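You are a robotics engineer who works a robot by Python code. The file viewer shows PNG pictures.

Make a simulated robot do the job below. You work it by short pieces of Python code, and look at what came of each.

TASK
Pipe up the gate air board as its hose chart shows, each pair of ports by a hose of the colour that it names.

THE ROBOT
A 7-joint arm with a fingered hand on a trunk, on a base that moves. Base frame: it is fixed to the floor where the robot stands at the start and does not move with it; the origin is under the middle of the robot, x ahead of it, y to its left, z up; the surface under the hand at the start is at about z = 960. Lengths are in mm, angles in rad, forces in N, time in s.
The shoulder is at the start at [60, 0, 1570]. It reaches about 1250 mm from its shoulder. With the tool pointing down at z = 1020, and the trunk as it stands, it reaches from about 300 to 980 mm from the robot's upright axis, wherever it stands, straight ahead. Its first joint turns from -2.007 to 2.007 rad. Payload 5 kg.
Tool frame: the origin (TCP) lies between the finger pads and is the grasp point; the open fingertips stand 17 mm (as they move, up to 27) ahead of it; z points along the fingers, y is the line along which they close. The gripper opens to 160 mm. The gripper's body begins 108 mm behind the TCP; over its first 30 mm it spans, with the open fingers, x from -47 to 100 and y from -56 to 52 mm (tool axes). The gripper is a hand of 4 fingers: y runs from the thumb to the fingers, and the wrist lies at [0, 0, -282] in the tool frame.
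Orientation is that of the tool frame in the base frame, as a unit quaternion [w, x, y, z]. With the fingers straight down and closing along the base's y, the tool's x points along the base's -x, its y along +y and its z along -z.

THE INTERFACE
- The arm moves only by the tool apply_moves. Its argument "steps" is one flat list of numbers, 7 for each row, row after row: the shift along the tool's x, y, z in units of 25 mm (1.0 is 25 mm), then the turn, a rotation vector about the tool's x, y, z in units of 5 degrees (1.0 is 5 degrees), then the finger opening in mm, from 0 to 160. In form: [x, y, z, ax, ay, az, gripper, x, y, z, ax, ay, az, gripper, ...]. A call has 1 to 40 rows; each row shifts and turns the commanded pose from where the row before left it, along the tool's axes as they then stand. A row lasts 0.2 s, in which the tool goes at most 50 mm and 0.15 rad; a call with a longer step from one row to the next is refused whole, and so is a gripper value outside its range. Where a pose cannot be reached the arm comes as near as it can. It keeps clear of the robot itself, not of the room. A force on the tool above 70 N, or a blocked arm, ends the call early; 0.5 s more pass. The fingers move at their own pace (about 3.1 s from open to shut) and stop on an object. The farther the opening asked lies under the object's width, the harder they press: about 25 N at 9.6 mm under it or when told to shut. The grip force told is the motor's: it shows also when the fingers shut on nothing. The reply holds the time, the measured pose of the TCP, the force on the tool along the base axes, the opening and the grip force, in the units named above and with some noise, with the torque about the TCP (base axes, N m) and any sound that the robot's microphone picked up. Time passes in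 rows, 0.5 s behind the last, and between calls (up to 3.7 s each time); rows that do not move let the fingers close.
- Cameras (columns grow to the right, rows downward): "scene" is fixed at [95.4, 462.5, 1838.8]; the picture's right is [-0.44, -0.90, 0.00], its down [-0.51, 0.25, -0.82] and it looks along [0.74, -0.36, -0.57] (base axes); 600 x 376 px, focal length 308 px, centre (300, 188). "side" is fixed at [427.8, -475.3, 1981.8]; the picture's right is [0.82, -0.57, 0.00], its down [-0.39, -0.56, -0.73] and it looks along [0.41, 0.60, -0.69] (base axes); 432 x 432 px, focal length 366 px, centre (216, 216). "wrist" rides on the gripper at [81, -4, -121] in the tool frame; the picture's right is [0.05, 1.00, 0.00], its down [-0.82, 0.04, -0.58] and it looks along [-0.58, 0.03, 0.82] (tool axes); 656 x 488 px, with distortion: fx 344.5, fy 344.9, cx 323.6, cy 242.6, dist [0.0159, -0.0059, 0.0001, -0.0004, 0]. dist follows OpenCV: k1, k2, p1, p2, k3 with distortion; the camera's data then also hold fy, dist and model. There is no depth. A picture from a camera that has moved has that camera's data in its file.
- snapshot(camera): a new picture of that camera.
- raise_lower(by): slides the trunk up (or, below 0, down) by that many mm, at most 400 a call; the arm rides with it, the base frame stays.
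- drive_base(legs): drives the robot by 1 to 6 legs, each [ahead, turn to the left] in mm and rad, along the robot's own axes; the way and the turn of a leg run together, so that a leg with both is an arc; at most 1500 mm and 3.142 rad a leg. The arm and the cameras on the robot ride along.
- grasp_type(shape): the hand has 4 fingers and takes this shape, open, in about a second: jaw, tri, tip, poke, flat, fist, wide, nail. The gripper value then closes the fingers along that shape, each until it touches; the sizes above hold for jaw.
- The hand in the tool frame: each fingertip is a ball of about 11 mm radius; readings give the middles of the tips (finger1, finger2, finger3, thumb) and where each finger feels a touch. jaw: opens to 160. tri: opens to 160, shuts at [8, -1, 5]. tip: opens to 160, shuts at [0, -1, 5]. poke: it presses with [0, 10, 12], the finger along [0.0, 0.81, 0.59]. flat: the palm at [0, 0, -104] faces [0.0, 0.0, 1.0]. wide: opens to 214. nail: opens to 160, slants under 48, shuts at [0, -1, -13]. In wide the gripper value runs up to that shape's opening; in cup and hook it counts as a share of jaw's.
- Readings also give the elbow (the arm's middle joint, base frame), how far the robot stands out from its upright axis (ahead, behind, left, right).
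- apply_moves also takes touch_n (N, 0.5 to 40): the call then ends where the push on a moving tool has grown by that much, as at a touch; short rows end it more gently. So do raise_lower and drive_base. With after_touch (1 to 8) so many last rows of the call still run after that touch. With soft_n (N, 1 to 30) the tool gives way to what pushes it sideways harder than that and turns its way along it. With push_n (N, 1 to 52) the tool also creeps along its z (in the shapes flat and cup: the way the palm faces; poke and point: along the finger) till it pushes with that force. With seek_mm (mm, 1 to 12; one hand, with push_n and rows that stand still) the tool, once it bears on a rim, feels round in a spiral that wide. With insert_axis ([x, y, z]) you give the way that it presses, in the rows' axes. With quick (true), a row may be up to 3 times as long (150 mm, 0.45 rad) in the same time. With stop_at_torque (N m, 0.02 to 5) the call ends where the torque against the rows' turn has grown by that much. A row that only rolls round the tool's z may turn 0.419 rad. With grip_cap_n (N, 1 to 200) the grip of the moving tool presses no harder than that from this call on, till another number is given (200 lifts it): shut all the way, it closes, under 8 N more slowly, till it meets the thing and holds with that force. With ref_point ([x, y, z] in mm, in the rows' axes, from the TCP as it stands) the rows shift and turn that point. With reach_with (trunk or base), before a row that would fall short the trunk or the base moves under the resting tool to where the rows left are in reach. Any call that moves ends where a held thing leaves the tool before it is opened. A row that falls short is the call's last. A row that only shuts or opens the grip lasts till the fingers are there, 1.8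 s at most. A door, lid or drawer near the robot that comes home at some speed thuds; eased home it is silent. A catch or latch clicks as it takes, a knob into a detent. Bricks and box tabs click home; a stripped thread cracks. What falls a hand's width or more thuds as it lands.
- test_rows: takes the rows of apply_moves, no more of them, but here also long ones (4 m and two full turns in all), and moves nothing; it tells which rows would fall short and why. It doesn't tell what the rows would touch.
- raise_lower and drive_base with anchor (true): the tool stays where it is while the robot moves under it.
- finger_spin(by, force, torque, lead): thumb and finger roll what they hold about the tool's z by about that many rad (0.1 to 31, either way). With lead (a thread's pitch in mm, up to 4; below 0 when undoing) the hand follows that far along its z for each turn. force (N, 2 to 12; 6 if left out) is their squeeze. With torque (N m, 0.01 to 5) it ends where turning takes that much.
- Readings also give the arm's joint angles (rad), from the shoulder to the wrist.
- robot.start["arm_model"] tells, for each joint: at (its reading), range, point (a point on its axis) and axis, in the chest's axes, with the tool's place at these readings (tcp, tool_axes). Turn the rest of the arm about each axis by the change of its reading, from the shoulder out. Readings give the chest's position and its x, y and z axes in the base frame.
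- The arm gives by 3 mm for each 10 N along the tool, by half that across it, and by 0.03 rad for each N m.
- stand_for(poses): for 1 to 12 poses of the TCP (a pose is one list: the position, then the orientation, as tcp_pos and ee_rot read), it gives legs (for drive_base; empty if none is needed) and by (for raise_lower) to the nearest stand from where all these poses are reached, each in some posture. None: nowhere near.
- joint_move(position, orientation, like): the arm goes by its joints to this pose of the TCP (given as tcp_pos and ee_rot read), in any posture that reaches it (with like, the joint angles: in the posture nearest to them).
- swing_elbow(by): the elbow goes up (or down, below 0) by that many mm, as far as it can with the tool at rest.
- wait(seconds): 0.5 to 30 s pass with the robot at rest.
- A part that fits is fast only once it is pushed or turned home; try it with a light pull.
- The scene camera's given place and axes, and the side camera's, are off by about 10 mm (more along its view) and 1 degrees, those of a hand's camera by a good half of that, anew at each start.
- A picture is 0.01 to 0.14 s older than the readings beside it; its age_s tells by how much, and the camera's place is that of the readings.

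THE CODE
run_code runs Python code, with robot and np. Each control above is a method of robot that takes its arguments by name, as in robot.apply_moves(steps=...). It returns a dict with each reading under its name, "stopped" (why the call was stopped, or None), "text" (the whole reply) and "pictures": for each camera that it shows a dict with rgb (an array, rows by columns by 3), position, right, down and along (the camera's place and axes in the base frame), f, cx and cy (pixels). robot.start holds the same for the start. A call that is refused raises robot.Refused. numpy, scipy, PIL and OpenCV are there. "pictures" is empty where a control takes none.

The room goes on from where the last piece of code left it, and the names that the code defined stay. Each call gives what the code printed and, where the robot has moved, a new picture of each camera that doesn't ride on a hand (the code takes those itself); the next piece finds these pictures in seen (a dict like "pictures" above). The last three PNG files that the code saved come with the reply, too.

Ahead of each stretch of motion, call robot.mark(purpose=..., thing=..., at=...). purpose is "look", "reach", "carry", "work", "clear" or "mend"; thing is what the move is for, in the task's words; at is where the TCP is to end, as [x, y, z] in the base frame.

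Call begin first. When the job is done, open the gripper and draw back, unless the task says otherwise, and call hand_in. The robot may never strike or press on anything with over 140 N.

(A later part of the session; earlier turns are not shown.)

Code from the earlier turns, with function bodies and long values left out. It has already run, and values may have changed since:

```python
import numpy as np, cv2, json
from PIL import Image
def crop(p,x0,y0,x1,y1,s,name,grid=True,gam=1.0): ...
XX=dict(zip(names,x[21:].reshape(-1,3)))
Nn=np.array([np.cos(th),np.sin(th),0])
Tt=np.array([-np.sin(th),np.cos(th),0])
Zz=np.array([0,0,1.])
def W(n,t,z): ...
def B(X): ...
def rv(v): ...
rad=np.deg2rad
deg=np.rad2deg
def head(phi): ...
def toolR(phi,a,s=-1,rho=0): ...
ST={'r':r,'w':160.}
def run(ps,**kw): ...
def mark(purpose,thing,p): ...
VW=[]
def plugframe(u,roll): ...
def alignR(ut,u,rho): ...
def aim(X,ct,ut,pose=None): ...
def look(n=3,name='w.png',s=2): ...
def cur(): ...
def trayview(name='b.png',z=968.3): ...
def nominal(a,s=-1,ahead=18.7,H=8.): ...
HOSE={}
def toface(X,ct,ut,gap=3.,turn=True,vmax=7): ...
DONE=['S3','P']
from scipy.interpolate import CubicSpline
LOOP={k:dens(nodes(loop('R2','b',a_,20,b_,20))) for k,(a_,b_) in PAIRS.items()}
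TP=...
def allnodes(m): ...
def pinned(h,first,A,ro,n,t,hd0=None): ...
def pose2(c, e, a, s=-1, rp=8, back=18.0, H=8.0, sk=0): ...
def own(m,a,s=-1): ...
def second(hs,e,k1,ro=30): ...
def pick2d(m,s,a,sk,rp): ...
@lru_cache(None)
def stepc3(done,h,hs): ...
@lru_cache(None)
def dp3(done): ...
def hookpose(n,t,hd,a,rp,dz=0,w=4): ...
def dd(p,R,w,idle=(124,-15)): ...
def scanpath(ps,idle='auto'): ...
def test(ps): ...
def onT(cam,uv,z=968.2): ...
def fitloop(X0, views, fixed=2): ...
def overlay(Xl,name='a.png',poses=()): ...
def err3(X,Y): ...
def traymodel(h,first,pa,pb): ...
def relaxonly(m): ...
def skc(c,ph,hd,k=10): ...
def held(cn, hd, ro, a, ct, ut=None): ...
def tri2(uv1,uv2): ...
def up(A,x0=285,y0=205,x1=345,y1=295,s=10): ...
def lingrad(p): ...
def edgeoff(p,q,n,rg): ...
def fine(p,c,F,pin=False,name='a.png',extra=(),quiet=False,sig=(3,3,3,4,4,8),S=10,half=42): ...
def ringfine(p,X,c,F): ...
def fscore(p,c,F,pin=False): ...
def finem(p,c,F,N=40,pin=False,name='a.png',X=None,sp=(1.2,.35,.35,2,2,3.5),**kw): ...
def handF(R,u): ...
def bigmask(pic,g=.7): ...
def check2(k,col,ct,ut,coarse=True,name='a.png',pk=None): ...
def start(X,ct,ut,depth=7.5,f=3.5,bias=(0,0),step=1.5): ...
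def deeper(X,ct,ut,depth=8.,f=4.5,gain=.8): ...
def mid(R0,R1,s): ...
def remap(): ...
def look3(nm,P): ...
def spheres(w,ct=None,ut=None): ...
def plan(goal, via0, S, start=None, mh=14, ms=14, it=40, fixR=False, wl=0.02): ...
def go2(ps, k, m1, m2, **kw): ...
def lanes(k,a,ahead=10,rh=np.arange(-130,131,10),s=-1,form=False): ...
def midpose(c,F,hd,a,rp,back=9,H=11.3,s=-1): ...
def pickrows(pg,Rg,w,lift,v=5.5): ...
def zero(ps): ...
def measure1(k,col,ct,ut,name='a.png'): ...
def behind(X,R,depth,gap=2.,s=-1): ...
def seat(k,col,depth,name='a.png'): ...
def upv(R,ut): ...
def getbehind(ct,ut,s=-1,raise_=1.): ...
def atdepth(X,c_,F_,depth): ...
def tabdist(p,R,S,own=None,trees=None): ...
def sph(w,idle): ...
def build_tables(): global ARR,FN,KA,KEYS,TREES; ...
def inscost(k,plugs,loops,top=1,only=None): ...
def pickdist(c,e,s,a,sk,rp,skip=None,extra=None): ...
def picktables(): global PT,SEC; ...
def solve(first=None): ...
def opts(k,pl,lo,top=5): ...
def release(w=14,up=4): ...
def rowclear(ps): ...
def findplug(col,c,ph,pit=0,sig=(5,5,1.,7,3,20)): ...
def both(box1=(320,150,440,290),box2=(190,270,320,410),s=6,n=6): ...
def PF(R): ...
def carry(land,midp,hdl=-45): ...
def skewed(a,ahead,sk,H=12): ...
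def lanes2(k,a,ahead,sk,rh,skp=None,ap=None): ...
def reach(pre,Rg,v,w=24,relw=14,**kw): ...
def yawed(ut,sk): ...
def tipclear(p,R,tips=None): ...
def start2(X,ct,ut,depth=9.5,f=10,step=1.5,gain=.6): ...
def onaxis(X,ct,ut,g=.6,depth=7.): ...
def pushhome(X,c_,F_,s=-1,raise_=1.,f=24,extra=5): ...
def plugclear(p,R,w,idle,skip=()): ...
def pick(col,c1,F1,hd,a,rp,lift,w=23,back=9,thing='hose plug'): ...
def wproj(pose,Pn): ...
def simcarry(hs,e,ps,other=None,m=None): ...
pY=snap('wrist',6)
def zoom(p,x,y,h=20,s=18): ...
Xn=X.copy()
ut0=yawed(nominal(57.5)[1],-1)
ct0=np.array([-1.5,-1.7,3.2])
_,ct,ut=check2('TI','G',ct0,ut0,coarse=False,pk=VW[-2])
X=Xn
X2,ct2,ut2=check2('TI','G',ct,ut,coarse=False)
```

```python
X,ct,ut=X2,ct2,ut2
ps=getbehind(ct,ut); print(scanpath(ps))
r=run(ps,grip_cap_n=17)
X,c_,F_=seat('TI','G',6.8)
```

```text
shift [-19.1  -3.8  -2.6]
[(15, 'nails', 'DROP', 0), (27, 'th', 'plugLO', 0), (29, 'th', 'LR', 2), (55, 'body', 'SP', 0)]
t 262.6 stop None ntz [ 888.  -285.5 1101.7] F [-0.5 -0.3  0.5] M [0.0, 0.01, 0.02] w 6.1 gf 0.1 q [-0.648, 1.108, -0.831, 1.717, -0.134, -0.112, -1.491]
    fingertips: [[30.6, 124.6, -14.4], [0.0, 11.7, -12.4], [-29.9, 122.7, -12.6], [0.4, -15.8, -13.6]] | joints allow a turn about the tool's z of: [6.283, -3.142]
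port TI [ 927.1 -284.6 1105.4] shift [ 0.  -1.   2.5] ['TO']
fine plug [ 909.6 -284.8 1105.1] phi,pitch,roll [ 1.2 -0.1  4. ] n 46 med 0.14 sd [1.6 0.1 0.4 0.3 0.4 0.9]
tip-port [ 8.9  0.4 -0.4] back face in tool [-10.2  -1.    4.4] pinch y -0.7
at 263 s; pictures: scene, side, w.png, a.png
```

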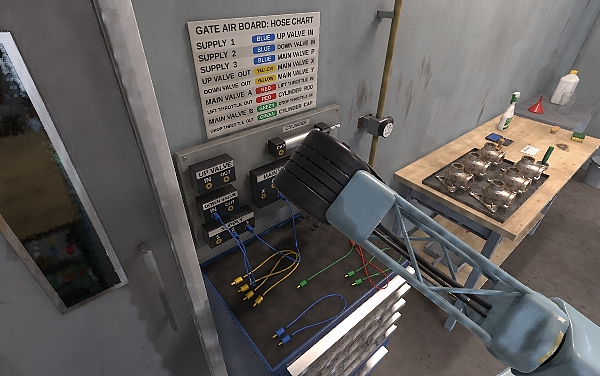

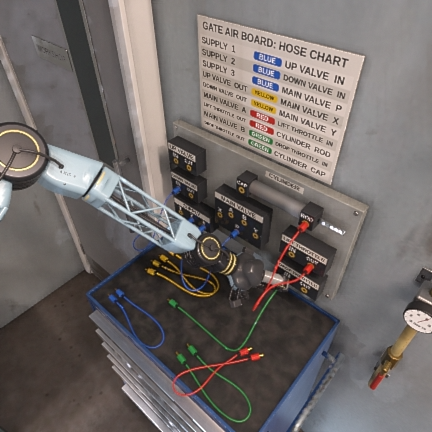

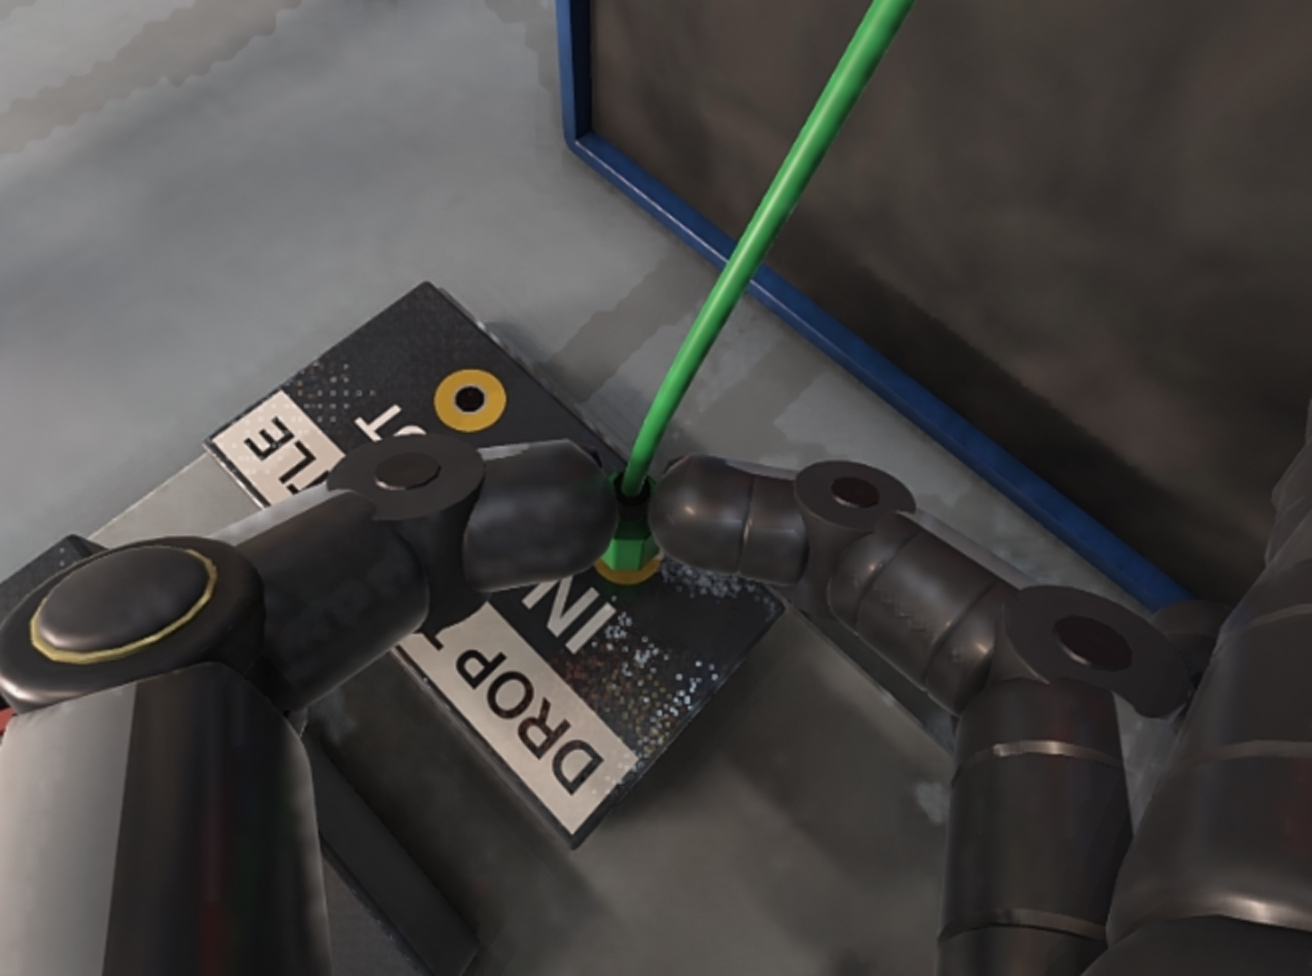

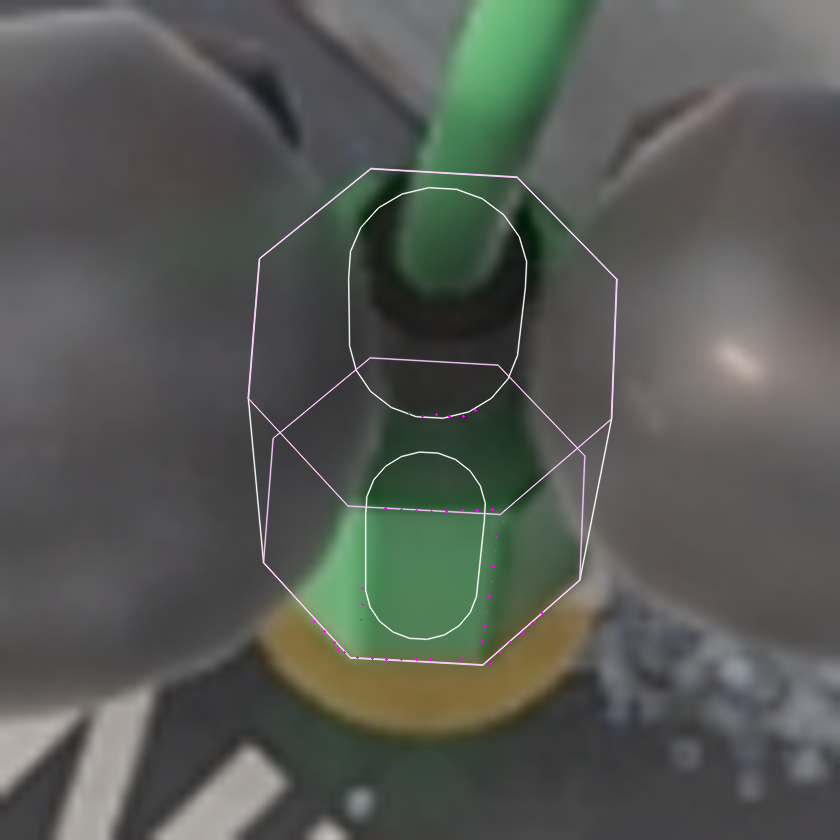

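```python
c_=atdepth(X,c_,F_,6.8); ok=pushhome(X,c_,F_); print(ok)
X,c_,F_=seat('TI','G',14.4); trayview()
```

```text
gap 2.5 side [ 0.  -0.4  0. ] axis [-0.  -0.4 -0.2] push 14.9
t 265.1 stop None ntz [ 897.9 -287.4 1102.1] F [-10.    0.7   1. ] M [0.05, -0.11, -0.01] w 6.7 gf 0.0 q [-0.637, 1.117, -0.824, 1.684, -0.138, -0.087, -1.485]
    fingertips: [[31.0, 125.5, -14.9], [-0.2, 13.2, -12.1], [-29.8, 125.2, -14.8], [-0.6, -14.8, -13.5]] | touch: [-, -, -, [-6.7, -5.7, -2.6]] | joints allow a turn about the tool's z of: [6.283, -3.142] | heard: snap
True
port TI [ 927.4 -283.3 1105.3] shift [0.3 0.3 2.4] ['TO']
fine plug [ 915.4 -283.3 1105.5] phi,pitch,roll [ 0.6 -0.9  4.7] n 44 med 0.15 sd [1.  0.1 0.2 0.2 0.3 0.8]
tip-port [14.3  0.2 -0.2] back face in tool [-6.4 -0.1  0.8] pinch y 0.6
at 265 s; pictures: scene, side, w.png, a.png, b.png
```

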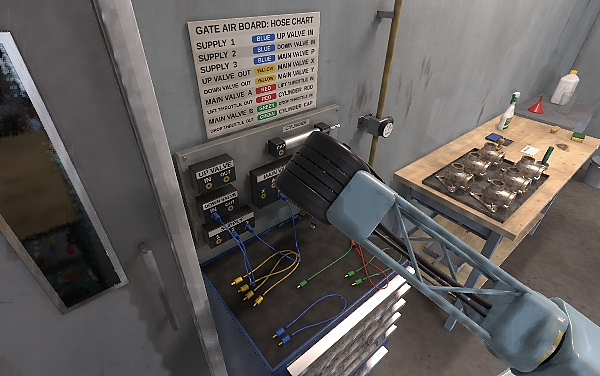

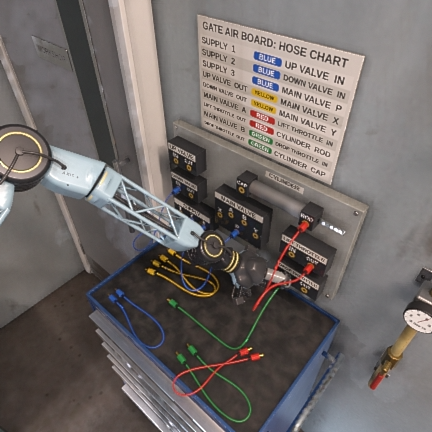

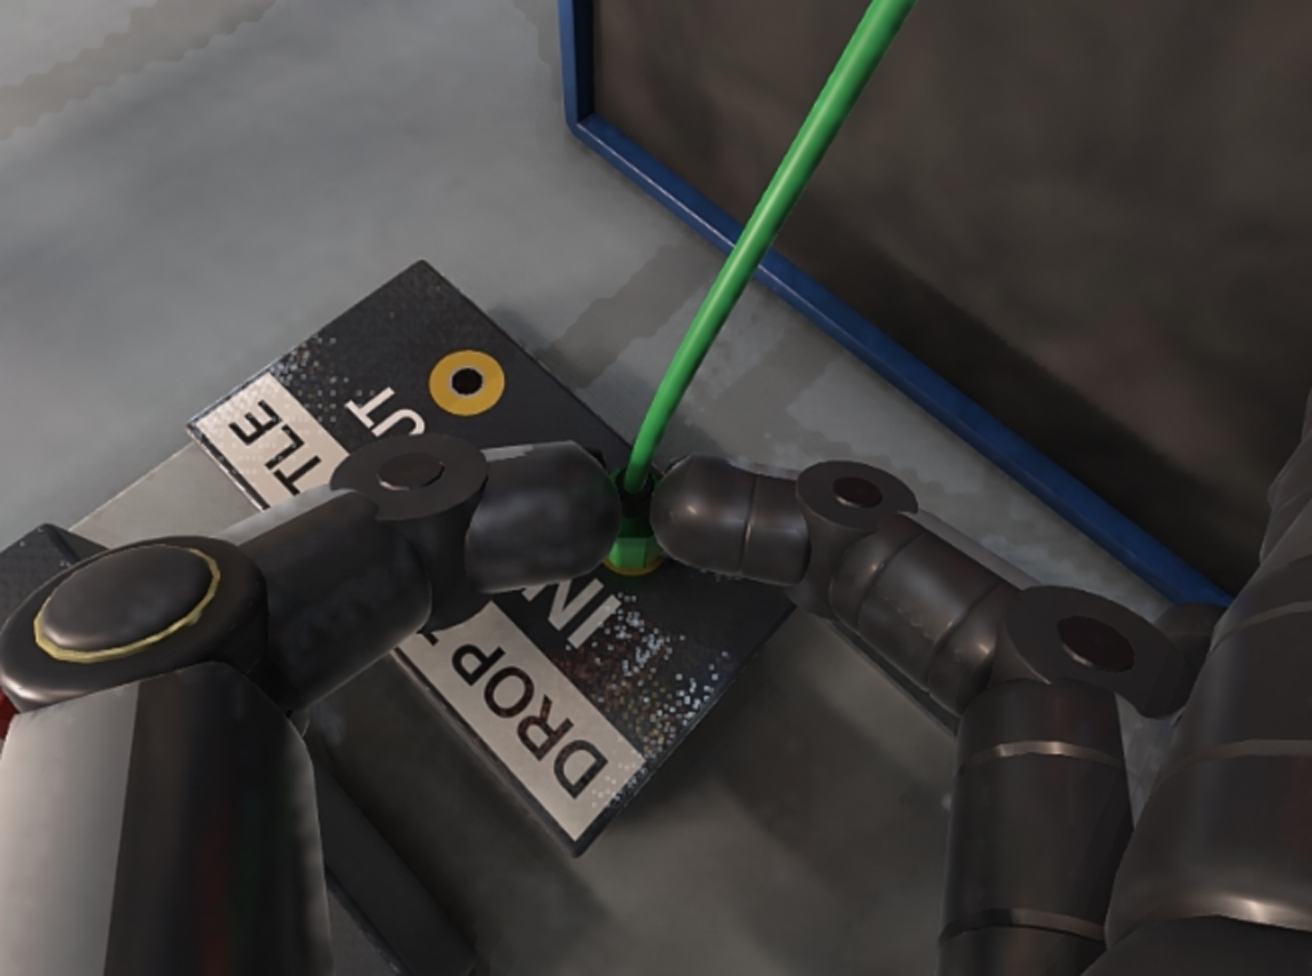

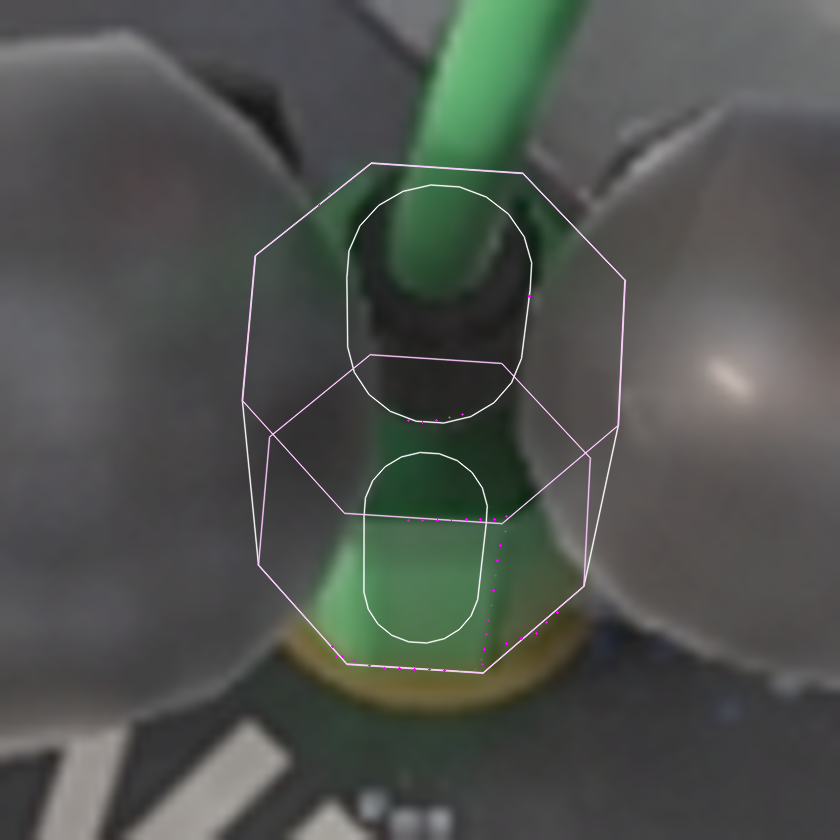

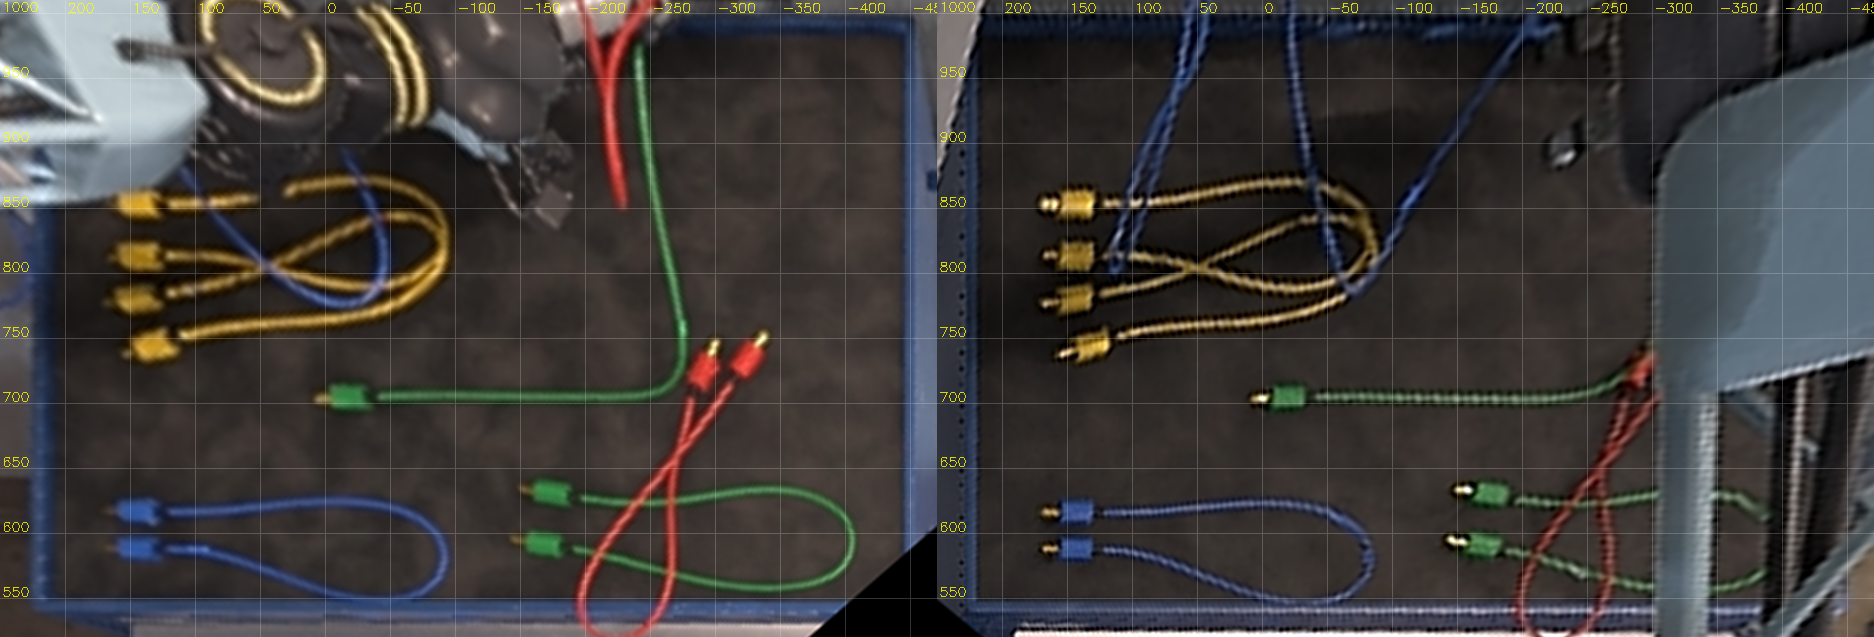

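```python
DONE.append('TI'); TP.pop('G1a'); TP['G1b']=(704.5,-20,91); TP['B1b']=(589,143,90)
def withd(extra,f):
    DONE.extend(extra); 
    try: f()
    finally:
        for e in extra: DONE.remove(e)
def bestl(k,extra=(),loops=(),top=7,aa=(44,50,56),sks=(-2,-6),ah=10):
    DONE.extend(extra); added=[l for l in loops if l not in HOSE]
    for l in added: HOSE[l]=LOOP[l]
    out=[]
    try:
        for a in aa:
          for sk in sks:
            c_t,u_t=skewed(a,ah,sk)
            for ro in range(-125,126,5):
                R=alignR(u_t,Nn,ro); p1=XX[k]+Nn*(7.5-26.4)-R@c_t; p2=XX[k]+Nn*(14.4-38.4)-R@np.array([-7.4,-.2,.3])
                o=[dd(p1,R,10,None),dd(p1-Nn*2,R,18),dd(p2,R,6)]
                h=min(min([y for y in x[0] if y[1]!='nails' or y[2].startswith('plug')] or [(30,'','')]) for x in o); so=min(x[1][0] for x in o)
                out.append((min(h[0],8)+min(so[0],15)/4-abs(ro)/60-(sk<-3)*.7,ro,a,sk,h,so))
    finally:
        for e in extra: DONE.remove(e)
        for l in added: HOSE.pop(l)
    out.sort(key=lambda x:-x[0]); s=[]
    for x in out:
        if not any(abs(x[1]-y[1])<15 for y in s): s.append(x)
    print(k,extra,loops); [print('   ',round(x[0],1),x[1:]) for x in s[:top]]
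bestl('B',top=4); bestl('B',['Y'],top=4); bestl('Y',top=4); bestl('Y',['B'],['BT'],top=4)
```

```text
B () ()
    11.0 (45, 44, -2, (10, 'f3', 'CAPb'), (43, 'nails', 'SP'))
    5.0 (60, 44, -6, (3, 'f3', 'CAPb'), (34, 'wrist', 'LR'))
    4.2 (-125, 44, -2, (9, 'f3', 'MAIN'), (-7, 'f2', 'SP'))
    3.4 (115, 56, -6, (6, 'th', 'plugP'), (0, 'wrist', 'LR'))
B ['Y'] ()
    4.2 (-125, 44, -2, (9, 'f3', 'MAIN'), (-7, 'f2', 'SP'))
    3.4 (115, 56, -6, (6, 'th', 'plugP'), (0, 'wrist', 'LR'))
    2.2 (35, 44, -2, (-1, 'f3', 'MAIN'), (44, 'nails', 'SP'))
    1.0 (-65, 56, -6, (4, 'f2', 'plugP'), (-5, 'f1', 'SP'))
Y () ()
    9.8 (115, 50, -2, (8, 'f3', 'LIFT'), (17, 'body', 'LR'))
    5.5 (-75, 44, -2, (12, 'f3', 'plugP'), (-5, 'f2', 'SP'))
    4.3 (-90, 50, -6, (22, 'f3', 'plugP'), (-6, 'f2', 'SP'))
    4.2 (-105, 50, -2, (30, 'f3', 'board'), (-8, 'f2', 'SP'))
Y ['B'] ['BT']
    8.2 (110, 50, -2, (13, 'f3', 'LIFT'), (8, 'wrist', 'LR'))
    4.6 (-70, 44, -2, (8, 'f3', 'plugP'), (-9, 'f1', 'BT'))
    3.7 (125, 44, -6, (7, 'f3', 'LIFT'), (-2, 'body', 'BT'))
    2.3 (-85, 50, -2, (6, 'th', 'plugB'), (-9, 'f2', 'SP'))
at 265 s; pictures: none, as the robot has not moved
```

```python
for a in (44,47,50): lanes2('B',a,10,-2,[35,38,41,44,47,50,53])
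X0=np.array([(915,-283.6,1103),(870,-282,1095),(825,-278,1062),(780,-275,1015),(735,-270,975),(706,-235,963),(705,-160,963),(705,-95,963),(705,-38,968)],float)
HOSE['own']=CubicSpline(np.arange(9),X0)(np.linspace(0,8,70)); remap()
cG=W(704.5,-20,968.2); phG=91
for a in (45,48):
  for hd in (80,72,64,58):
    pg,Rg=midpose(cG,plugframe(head(phG),0),hd,a,10,back=9); print(a,hd,dd(pg,Rg,26),plugclear(pg,Rg,24,(124,-15),['G1b']))
```

```text
B a 44 ah 10 sk -2 None 35:-1/26/36(f3-MAIN) 38:2/23/34(f3-MAIN) 41:6/21/31 44:9/18/29 47:8/16/26 50:5/13/24 53:2/10/21(f3-CAPb)
B a 47 ah 10 sk -2 None 35:-2/24/35(f3-MAIN) 38:1/21/32(f3-MAIN) 41:4/19/29(f3-MAIN) 44:8/16/26 47:8/14/24 50:4/11/22(f3-CAPb) 53:2/9/20(f3-CAPb)
B a 50 ah 10 sk -2 None 35:-4/22/32(f3-MAIN) 38:0/19/29(f3-MAIN) 41:3/17/27(f3-MAIN) 44:7/15/24 47:7/12/22 50:4/10/20(f3-CAPb) 53:1/8/18(f3-CAPb)
45 80 ([(11, 'f1', 'tray'), (12, 'f1', 'rimF')], [(-2, 'th', 'SP'), (10, 'th', 'own')]) [(35, 'cam', 'G2a'), (67, 'f1', 'G2b')]
45 72 ([(11, 'f1', 'tray'), (12, 'f1', 'rimF')], [(6, 'th', 'SP'), (8, 'th', 'own')]) [(18, 'cam', 'G2a'), (50, 'cam', 'G2b')]
45 64 ([(11, 'f1', 'tray'), (14, 'f1', 'rimF')], [(6, 'th', 'own'), (14, 'th', 'SP')]) [(7, 'cam', 'G2a'), (31, 'cam', 'G2b')]
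45 58 ([(11, 'f1', 'tray'), (17, 'f1', 'rimF')], [(4, 'th', 'own'), (20, 'th', 'SP')]) [(7, 'cam', 'G2a'), (19, 'cam', 'G2b')]
48 80 ([(12, 'f1', 'tray'), (13, 'f1', 'rimF')], [(-4, 'th', 'SP'), (10, 'th', 'own')]) [(41, 'cam', 'G2a'), (70, 'f1', 'G2b')]
48 72 ([(12, 'f1', 'tray'), (13, 'f1', 'rimF')], [(4, 'th', 'SP'), (8, 'th', 'own')]) [(25, 'cam', 'G2a'), (55, 'cam', 'G2b')]
48 64 ([(12, 'f1', 'tray'), (14, 'f1', 'rimF')], [(6, 'th', 'own'), (13, 'th', 'SP')]) [(15, 'cam', 'G2a'), (37, 'cam', 'G2b')]
48 58 ([(12, 'f1', 'tray'), (17, 'f1', 'rimF')], [(4, 'th', 'own'), (19, 'th', 'SP')]) [(14, 'cam', 'G2a'), (26, 'cam', 'G2b')]
at 265 s; pictures: none, as the robot has not moved
```

```python
hd=65; pg,Rg=midpose(cG,plugframe(head(phG),0),hd,50,9,back=9); pre=pg+Zz*20-head(hd)*6
v=[(W(810,-250,1110),toolR(3,56,-1,-36)),(W(690,-150,1080),toolR(30,52,-1,-10)),(W(675,-45,1030),toolR(60,50,-1,8))]
ps=reach(pre,Rg,v,w=26,relw=14,ms=34)
print([B(x[0]).round().astype(int).tolist() for x in ps])
```

```text
plan cost 557.9 -> 16.9 [[857.0, -262.0, 1121.0], [748.0, -162.0, 1084.0], [695.0, -56.0, 1013.0]]
18 rows [(-2, 'nails', 'plugTI', 0), (1, 'nails', 'own', 1), (7, 'th', 'SP', 17), (26, 'nails', 'DROP', 0), (28, 'th', 'LR', 1), (30, 'f1', 'rimF', 17)] 
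  every row is in reach
fingertips at the last pose, as now bent (base frame): [[561.0, 134.0, 1002.0], [677.0, 136.0, 1000.0], [576.0, 178.0, 1040.0], [704.0, 130.0, 997.0]]
[6, 4, 7, 21, 36, 36, 33, 39, 40, 38, 38, 42, 61, 68, 47, 31, 14, 8]
[[894, -285, 1104], [883, -283, 1106], [877, -278, 1110], [864, -267, 1116], [849, -255, 1118], [835, -242, 1114], [821, -229, 1109], [807, -216, 1104], [793, -203, 1099], [779, -190, 1094], [765, -177, 1089], [751, -161, 1082], [735, -135, 1066], [719, -104, 1045], [704, -73, 1024], [697, -48, 1007], [699, -33, 996], [700, -26, 990]]
at 265 s; pictures: scene, side
```

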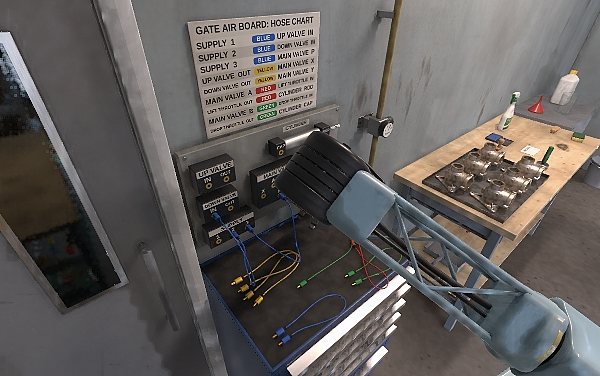

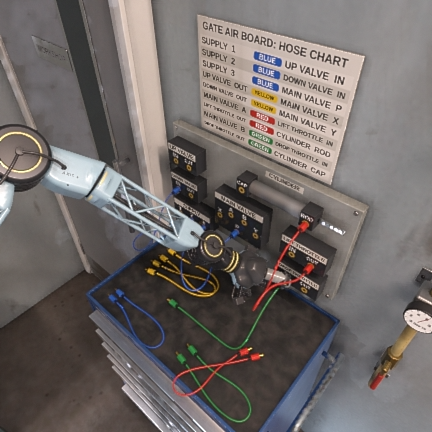

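```python
r=go2(ps,4,('clear','green plug in DROP THROTTLE IN'),('reach','free end of the green hose',pg))
c1,F1,ph1=findplug('G',cG,phG); print(B(c1),ph1)
```

```text
t 266.5 stop None ntz [ 870.  -267.4 1114.4] F [ 0.1 -0.2 -1.4] M [-0.05, 0.0, 0.0] w 21.2 gf 0.1 q [-0.73, 1.107, -0.89, 1.791, -0.199, -0.136, -1.543]
    fingertips: [[31.0, 125.5, -14.9], [0.6, 22.3, -12.0], [-29.8, 125.2, -14.8], [0.9, -23.3, -14.8]] | joints allow a turn about the tool's z of: [6.283, -2.967]
t 269.9 stop None ntz [700.2 -25.1 990.6] F [-0.7 -0.9  0.7] M [-0.02, 0.01, 0.07] w 25.4 gf 0.1 q [0.019, 0.955, -0.063, 1.857, -1.922, -0.829, -0.888]
    fingertips: [[31.0, 125.5, -14.9], [0.3, 24.6, -11.1], [-29.8, 125.2, -14.8], [0.6, -24.7, -14.0]] | joints allow a turn about the tool's z of: [3.84, -2.793]
plug [705.1 -21.3 968.4] phi,pitch,roll [91.2 -0.8  0.8] score 0.7 n 189 med 0.27 sd [0.1 0.3 0.1 0.2 0.2 0.4]
fine plug [706.  -19.  967.7] phi,pitch,roll [91.9  0.4 -0.7] n 190 med 0.18 sd [0.  0.3 0.1 0.2 0.1 0.3]
[705.9939186  -18.9804713  967.71619198] 91.93502176674185
at 270 s; pictures: scene, side, w.png, a.png
```

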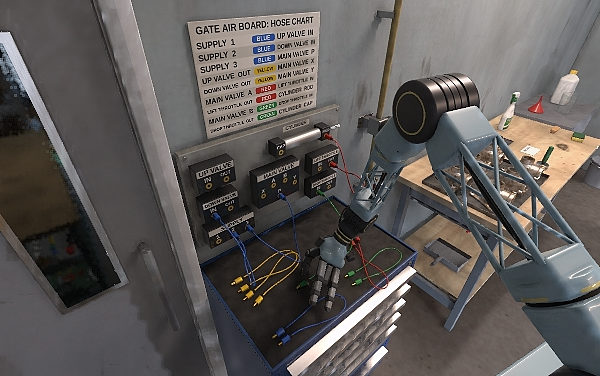

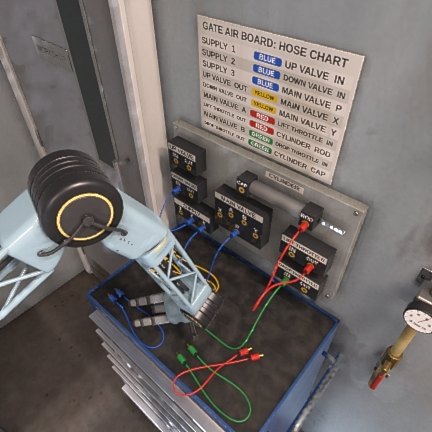

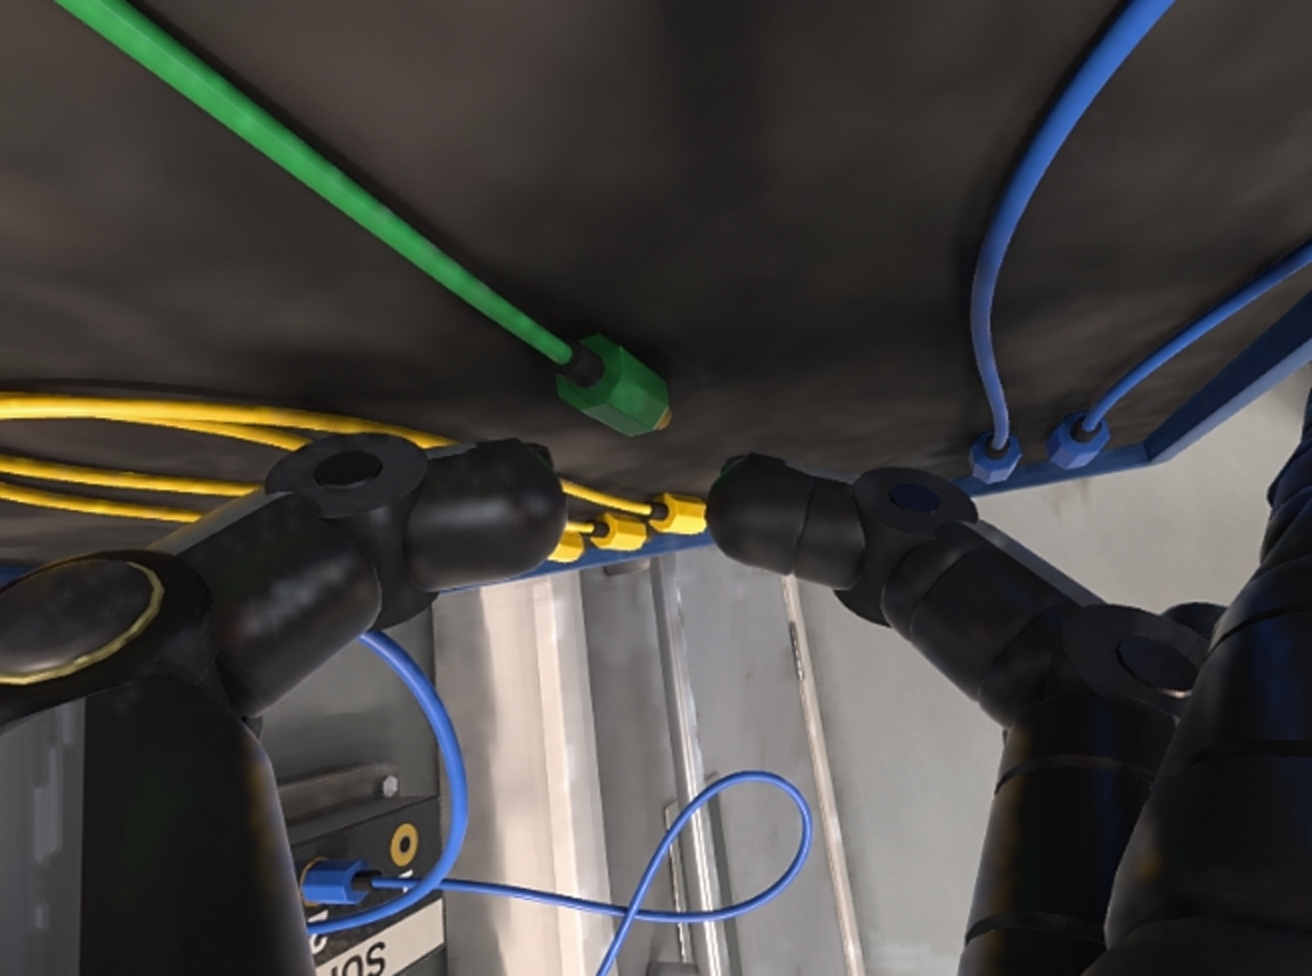

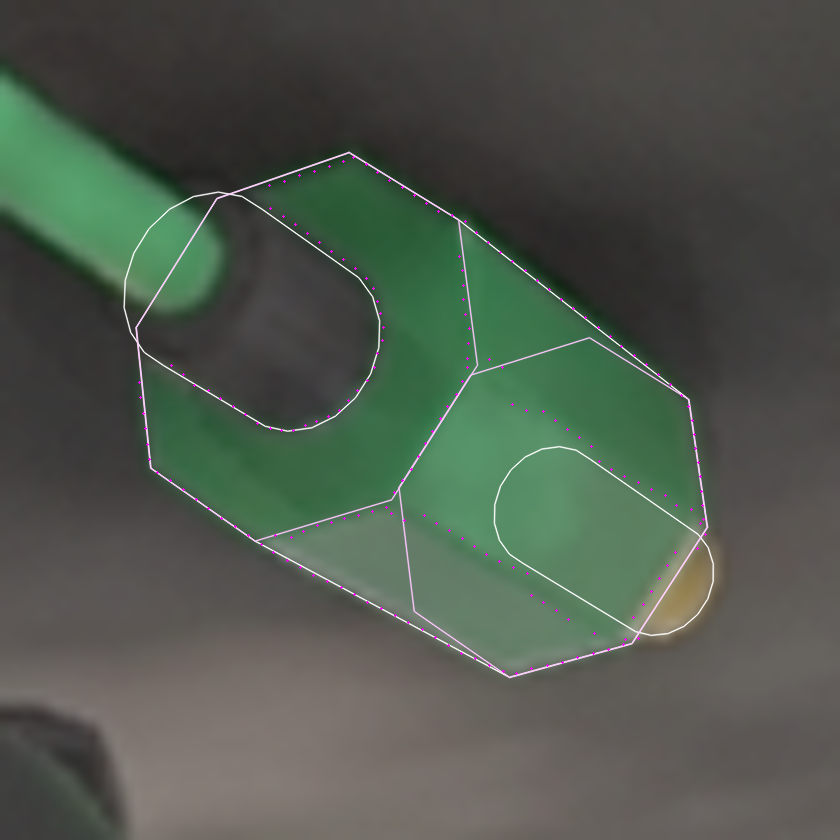

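```python
pSD=VW[-1]
ct,ut=pick('G',c1,F1,66,50,9,Zz*22-Nn*10-Tt*4,w=26,thing='free end of the green hose')
```

```text
[(-10, 'f1', 'tray', 7), (2, 'th', 'own', 7), (6, 'th', 'SP', 0), (13, 'f1', 'rimF', 5)]
t 273.2 stop None ntz [692.3 -21.4 990.7] F [-0.7 -0.7  0. ] M [-0.03, 0.02, 0.01] w 8.6 gf 13.1 q [0.007, 0.955, -0.072, 1.859, -1.943, -0.84, -0.88]
    fingertips: [[29.9, 109.2, -2.5], [-0.5, 14.6, -12.8], [-30.6, 107.5, -1.9], [0.1, -18.5, -14.3]] | touch: [-, [3.0, 6.9, -1.0], -, [3.4, -9.4, -2.7]] | joints allow a turn about the tool's z of: [3.84, -2.793]
plug [697.1 -15.2 984.1] phi,pitch,roll [ 71.4 -11.6  20.5] score 0.65 n 96 med 0.16 sd [0.1 0.4 0.2 0.5 1.  0.7]
in tool: c [-1.9 -1.2  8.9] a -37.9 skew 3.2 roll -10.4 | ahead,below,side [18.7 12.4  0.6] tip [-18.1   0.3  29.7]
at 273 s; pictures: scene, side, w.png, a.png
```

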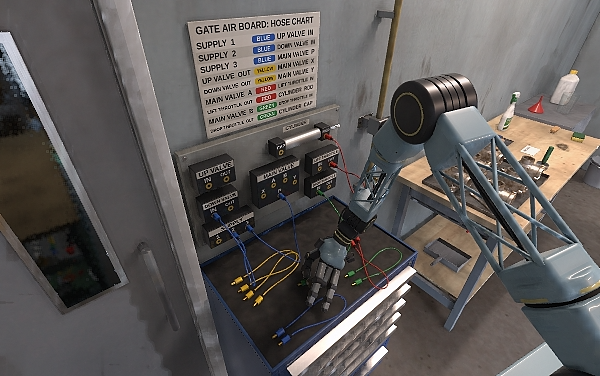

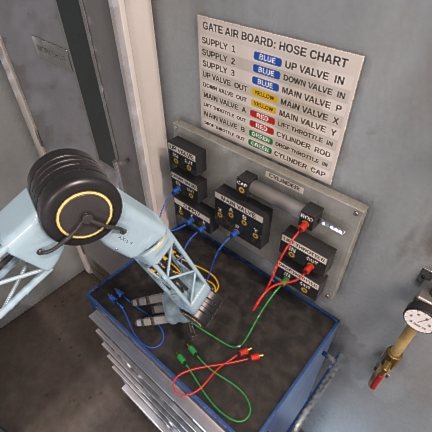

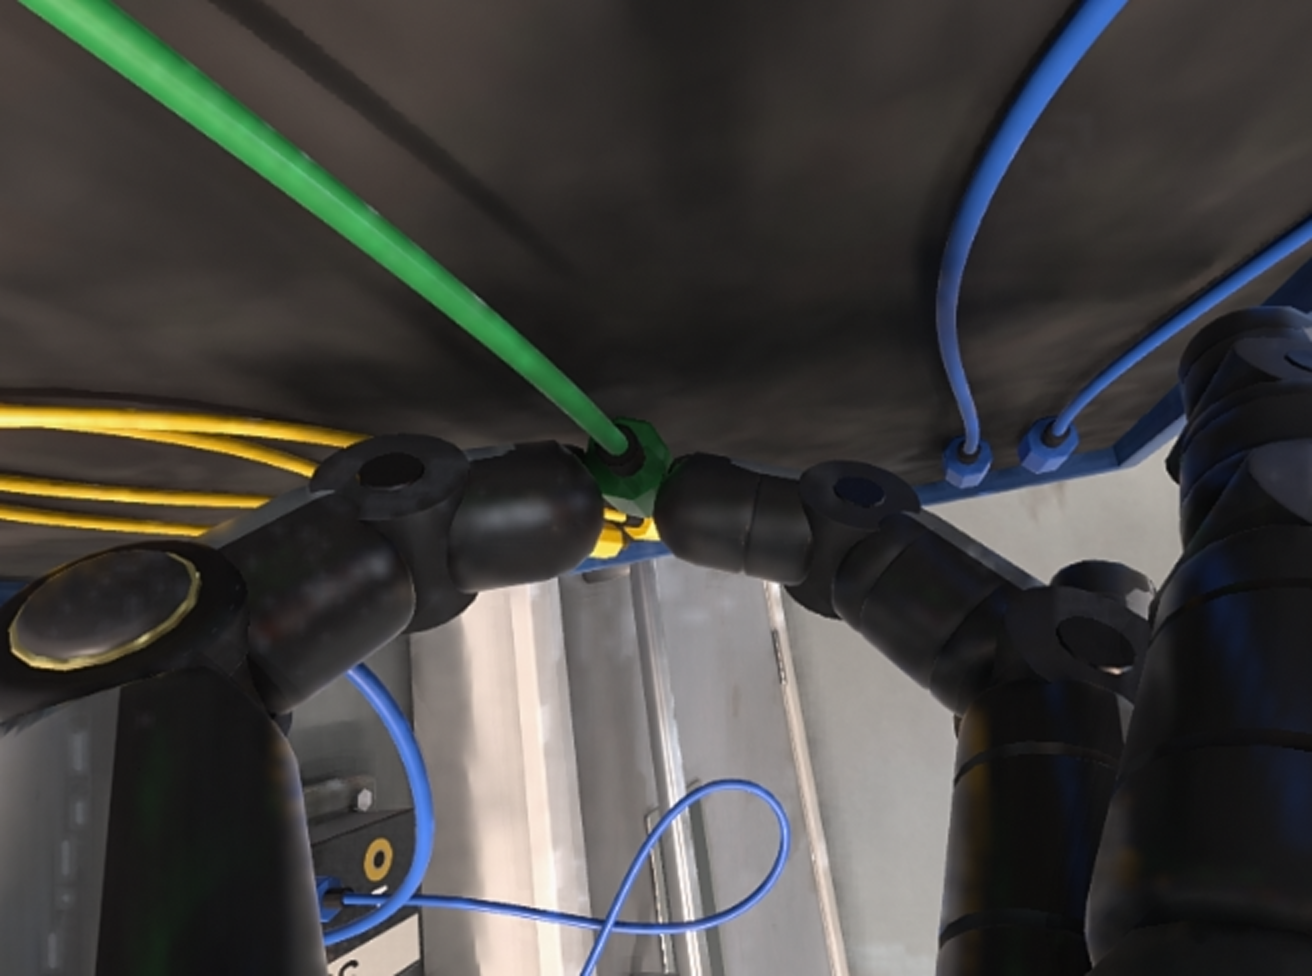

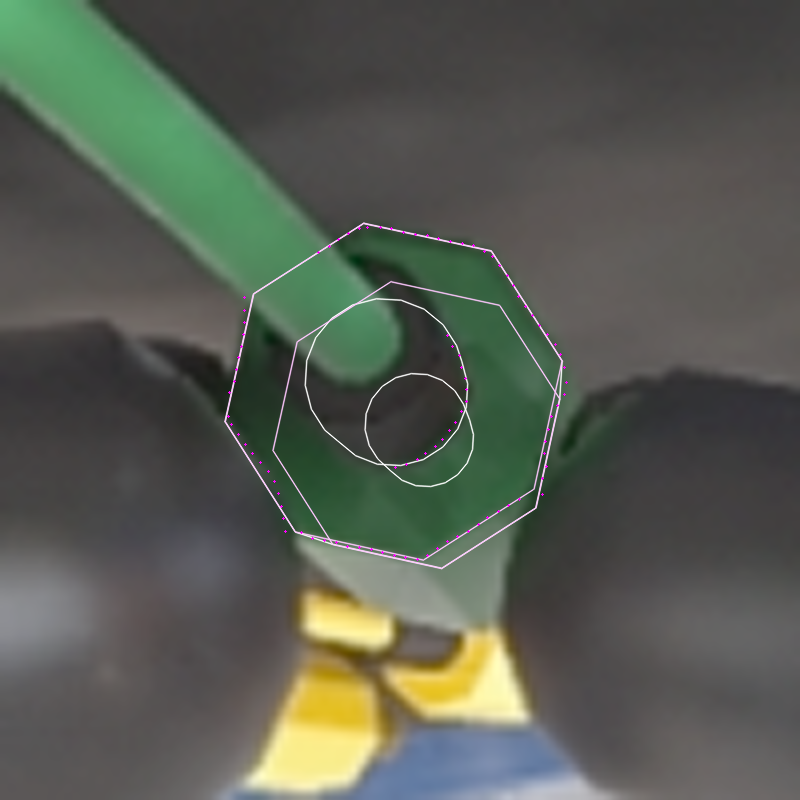

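```python
pk=look(6); p,R=pk['tcp']; best=[]
for sk in (3,10):
    u0=yawed(nominal(50)[1],sk); c0=nominal(50,-1,11,12)[0]
    F0=handF(R,R@u0); F0=rv(F0[:,0]*rad(10))@F0
    for sg in (1,-1):
        F0=rv((R@u0)*rad(11*sg))@handF(R,R@u0)
        c,F=fine(pk,p+R@c0,F0,name=f'f{sk}{sg}.png',sig=(3,3,3,5,5,8)); u_=R.T@F[:,0]; print(sk,sg,(R.T@(c-p)).round(1),deg(np.arctan2(-u_[0],u_[2])).round(1),deg(np.arcsin(u_[1])).round(1))
Image.fromarray(np.vstack([np.hstack([np.array(Image.open(f'f{sk}{sg}.png'))[100:740,100:740] for sg in (1,-1)]) for sk in (3,10)])).save('a.png'); print(ST['r']['width'])
Image.fromarray(crop(pk,280,190,350,280,12,None,gam=.6)).save('b.png');Image.fromarray(crop(pk,280,190,350,280,12,None,gam=.6)).save('c.png')
```

```text
fine plug [695.8 -19.9 988.2] phi,pitch,roll [69.8  0.4 20. ] n 93 med 0.17 sd [0.1 0.4 0.1 0.3 0.2 0.5]
3 1 [-0.8 -1.2  2.7] 50.0 3.6
fine plug [695.  -19.4 987.8] phi,pitch,roll [73.7 -1.2 -2.6] n 85 med 0.46 sd [0.1 0.5 0.1 0.2 0.2 0.6]
3 -1 [-0.6 -0.4  3.1] 47.7 7.3
fine plug [695.4 -18.  987.2] phi,pitch,roll [74.9 -2.2 20.4] n 106 med 0.13 sd [0.1 0.3 0.1 0.3 0.2 0.4]
10 1 [-1.3 -0.2  4.6] 46.6 8.3
fine plug [694.8 -19.4 987.9] phi,pitch,roll [75.1 -1.1 -1. ] n 89 med 0.41 sd [0.1 0.5 0.1 0.2 0.2 0.6]
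10 -1 [-0.5 -0.2  3. ] 47.6 8.6
8.6
at 273 s; pictures: a.png, b.png, c.png
```

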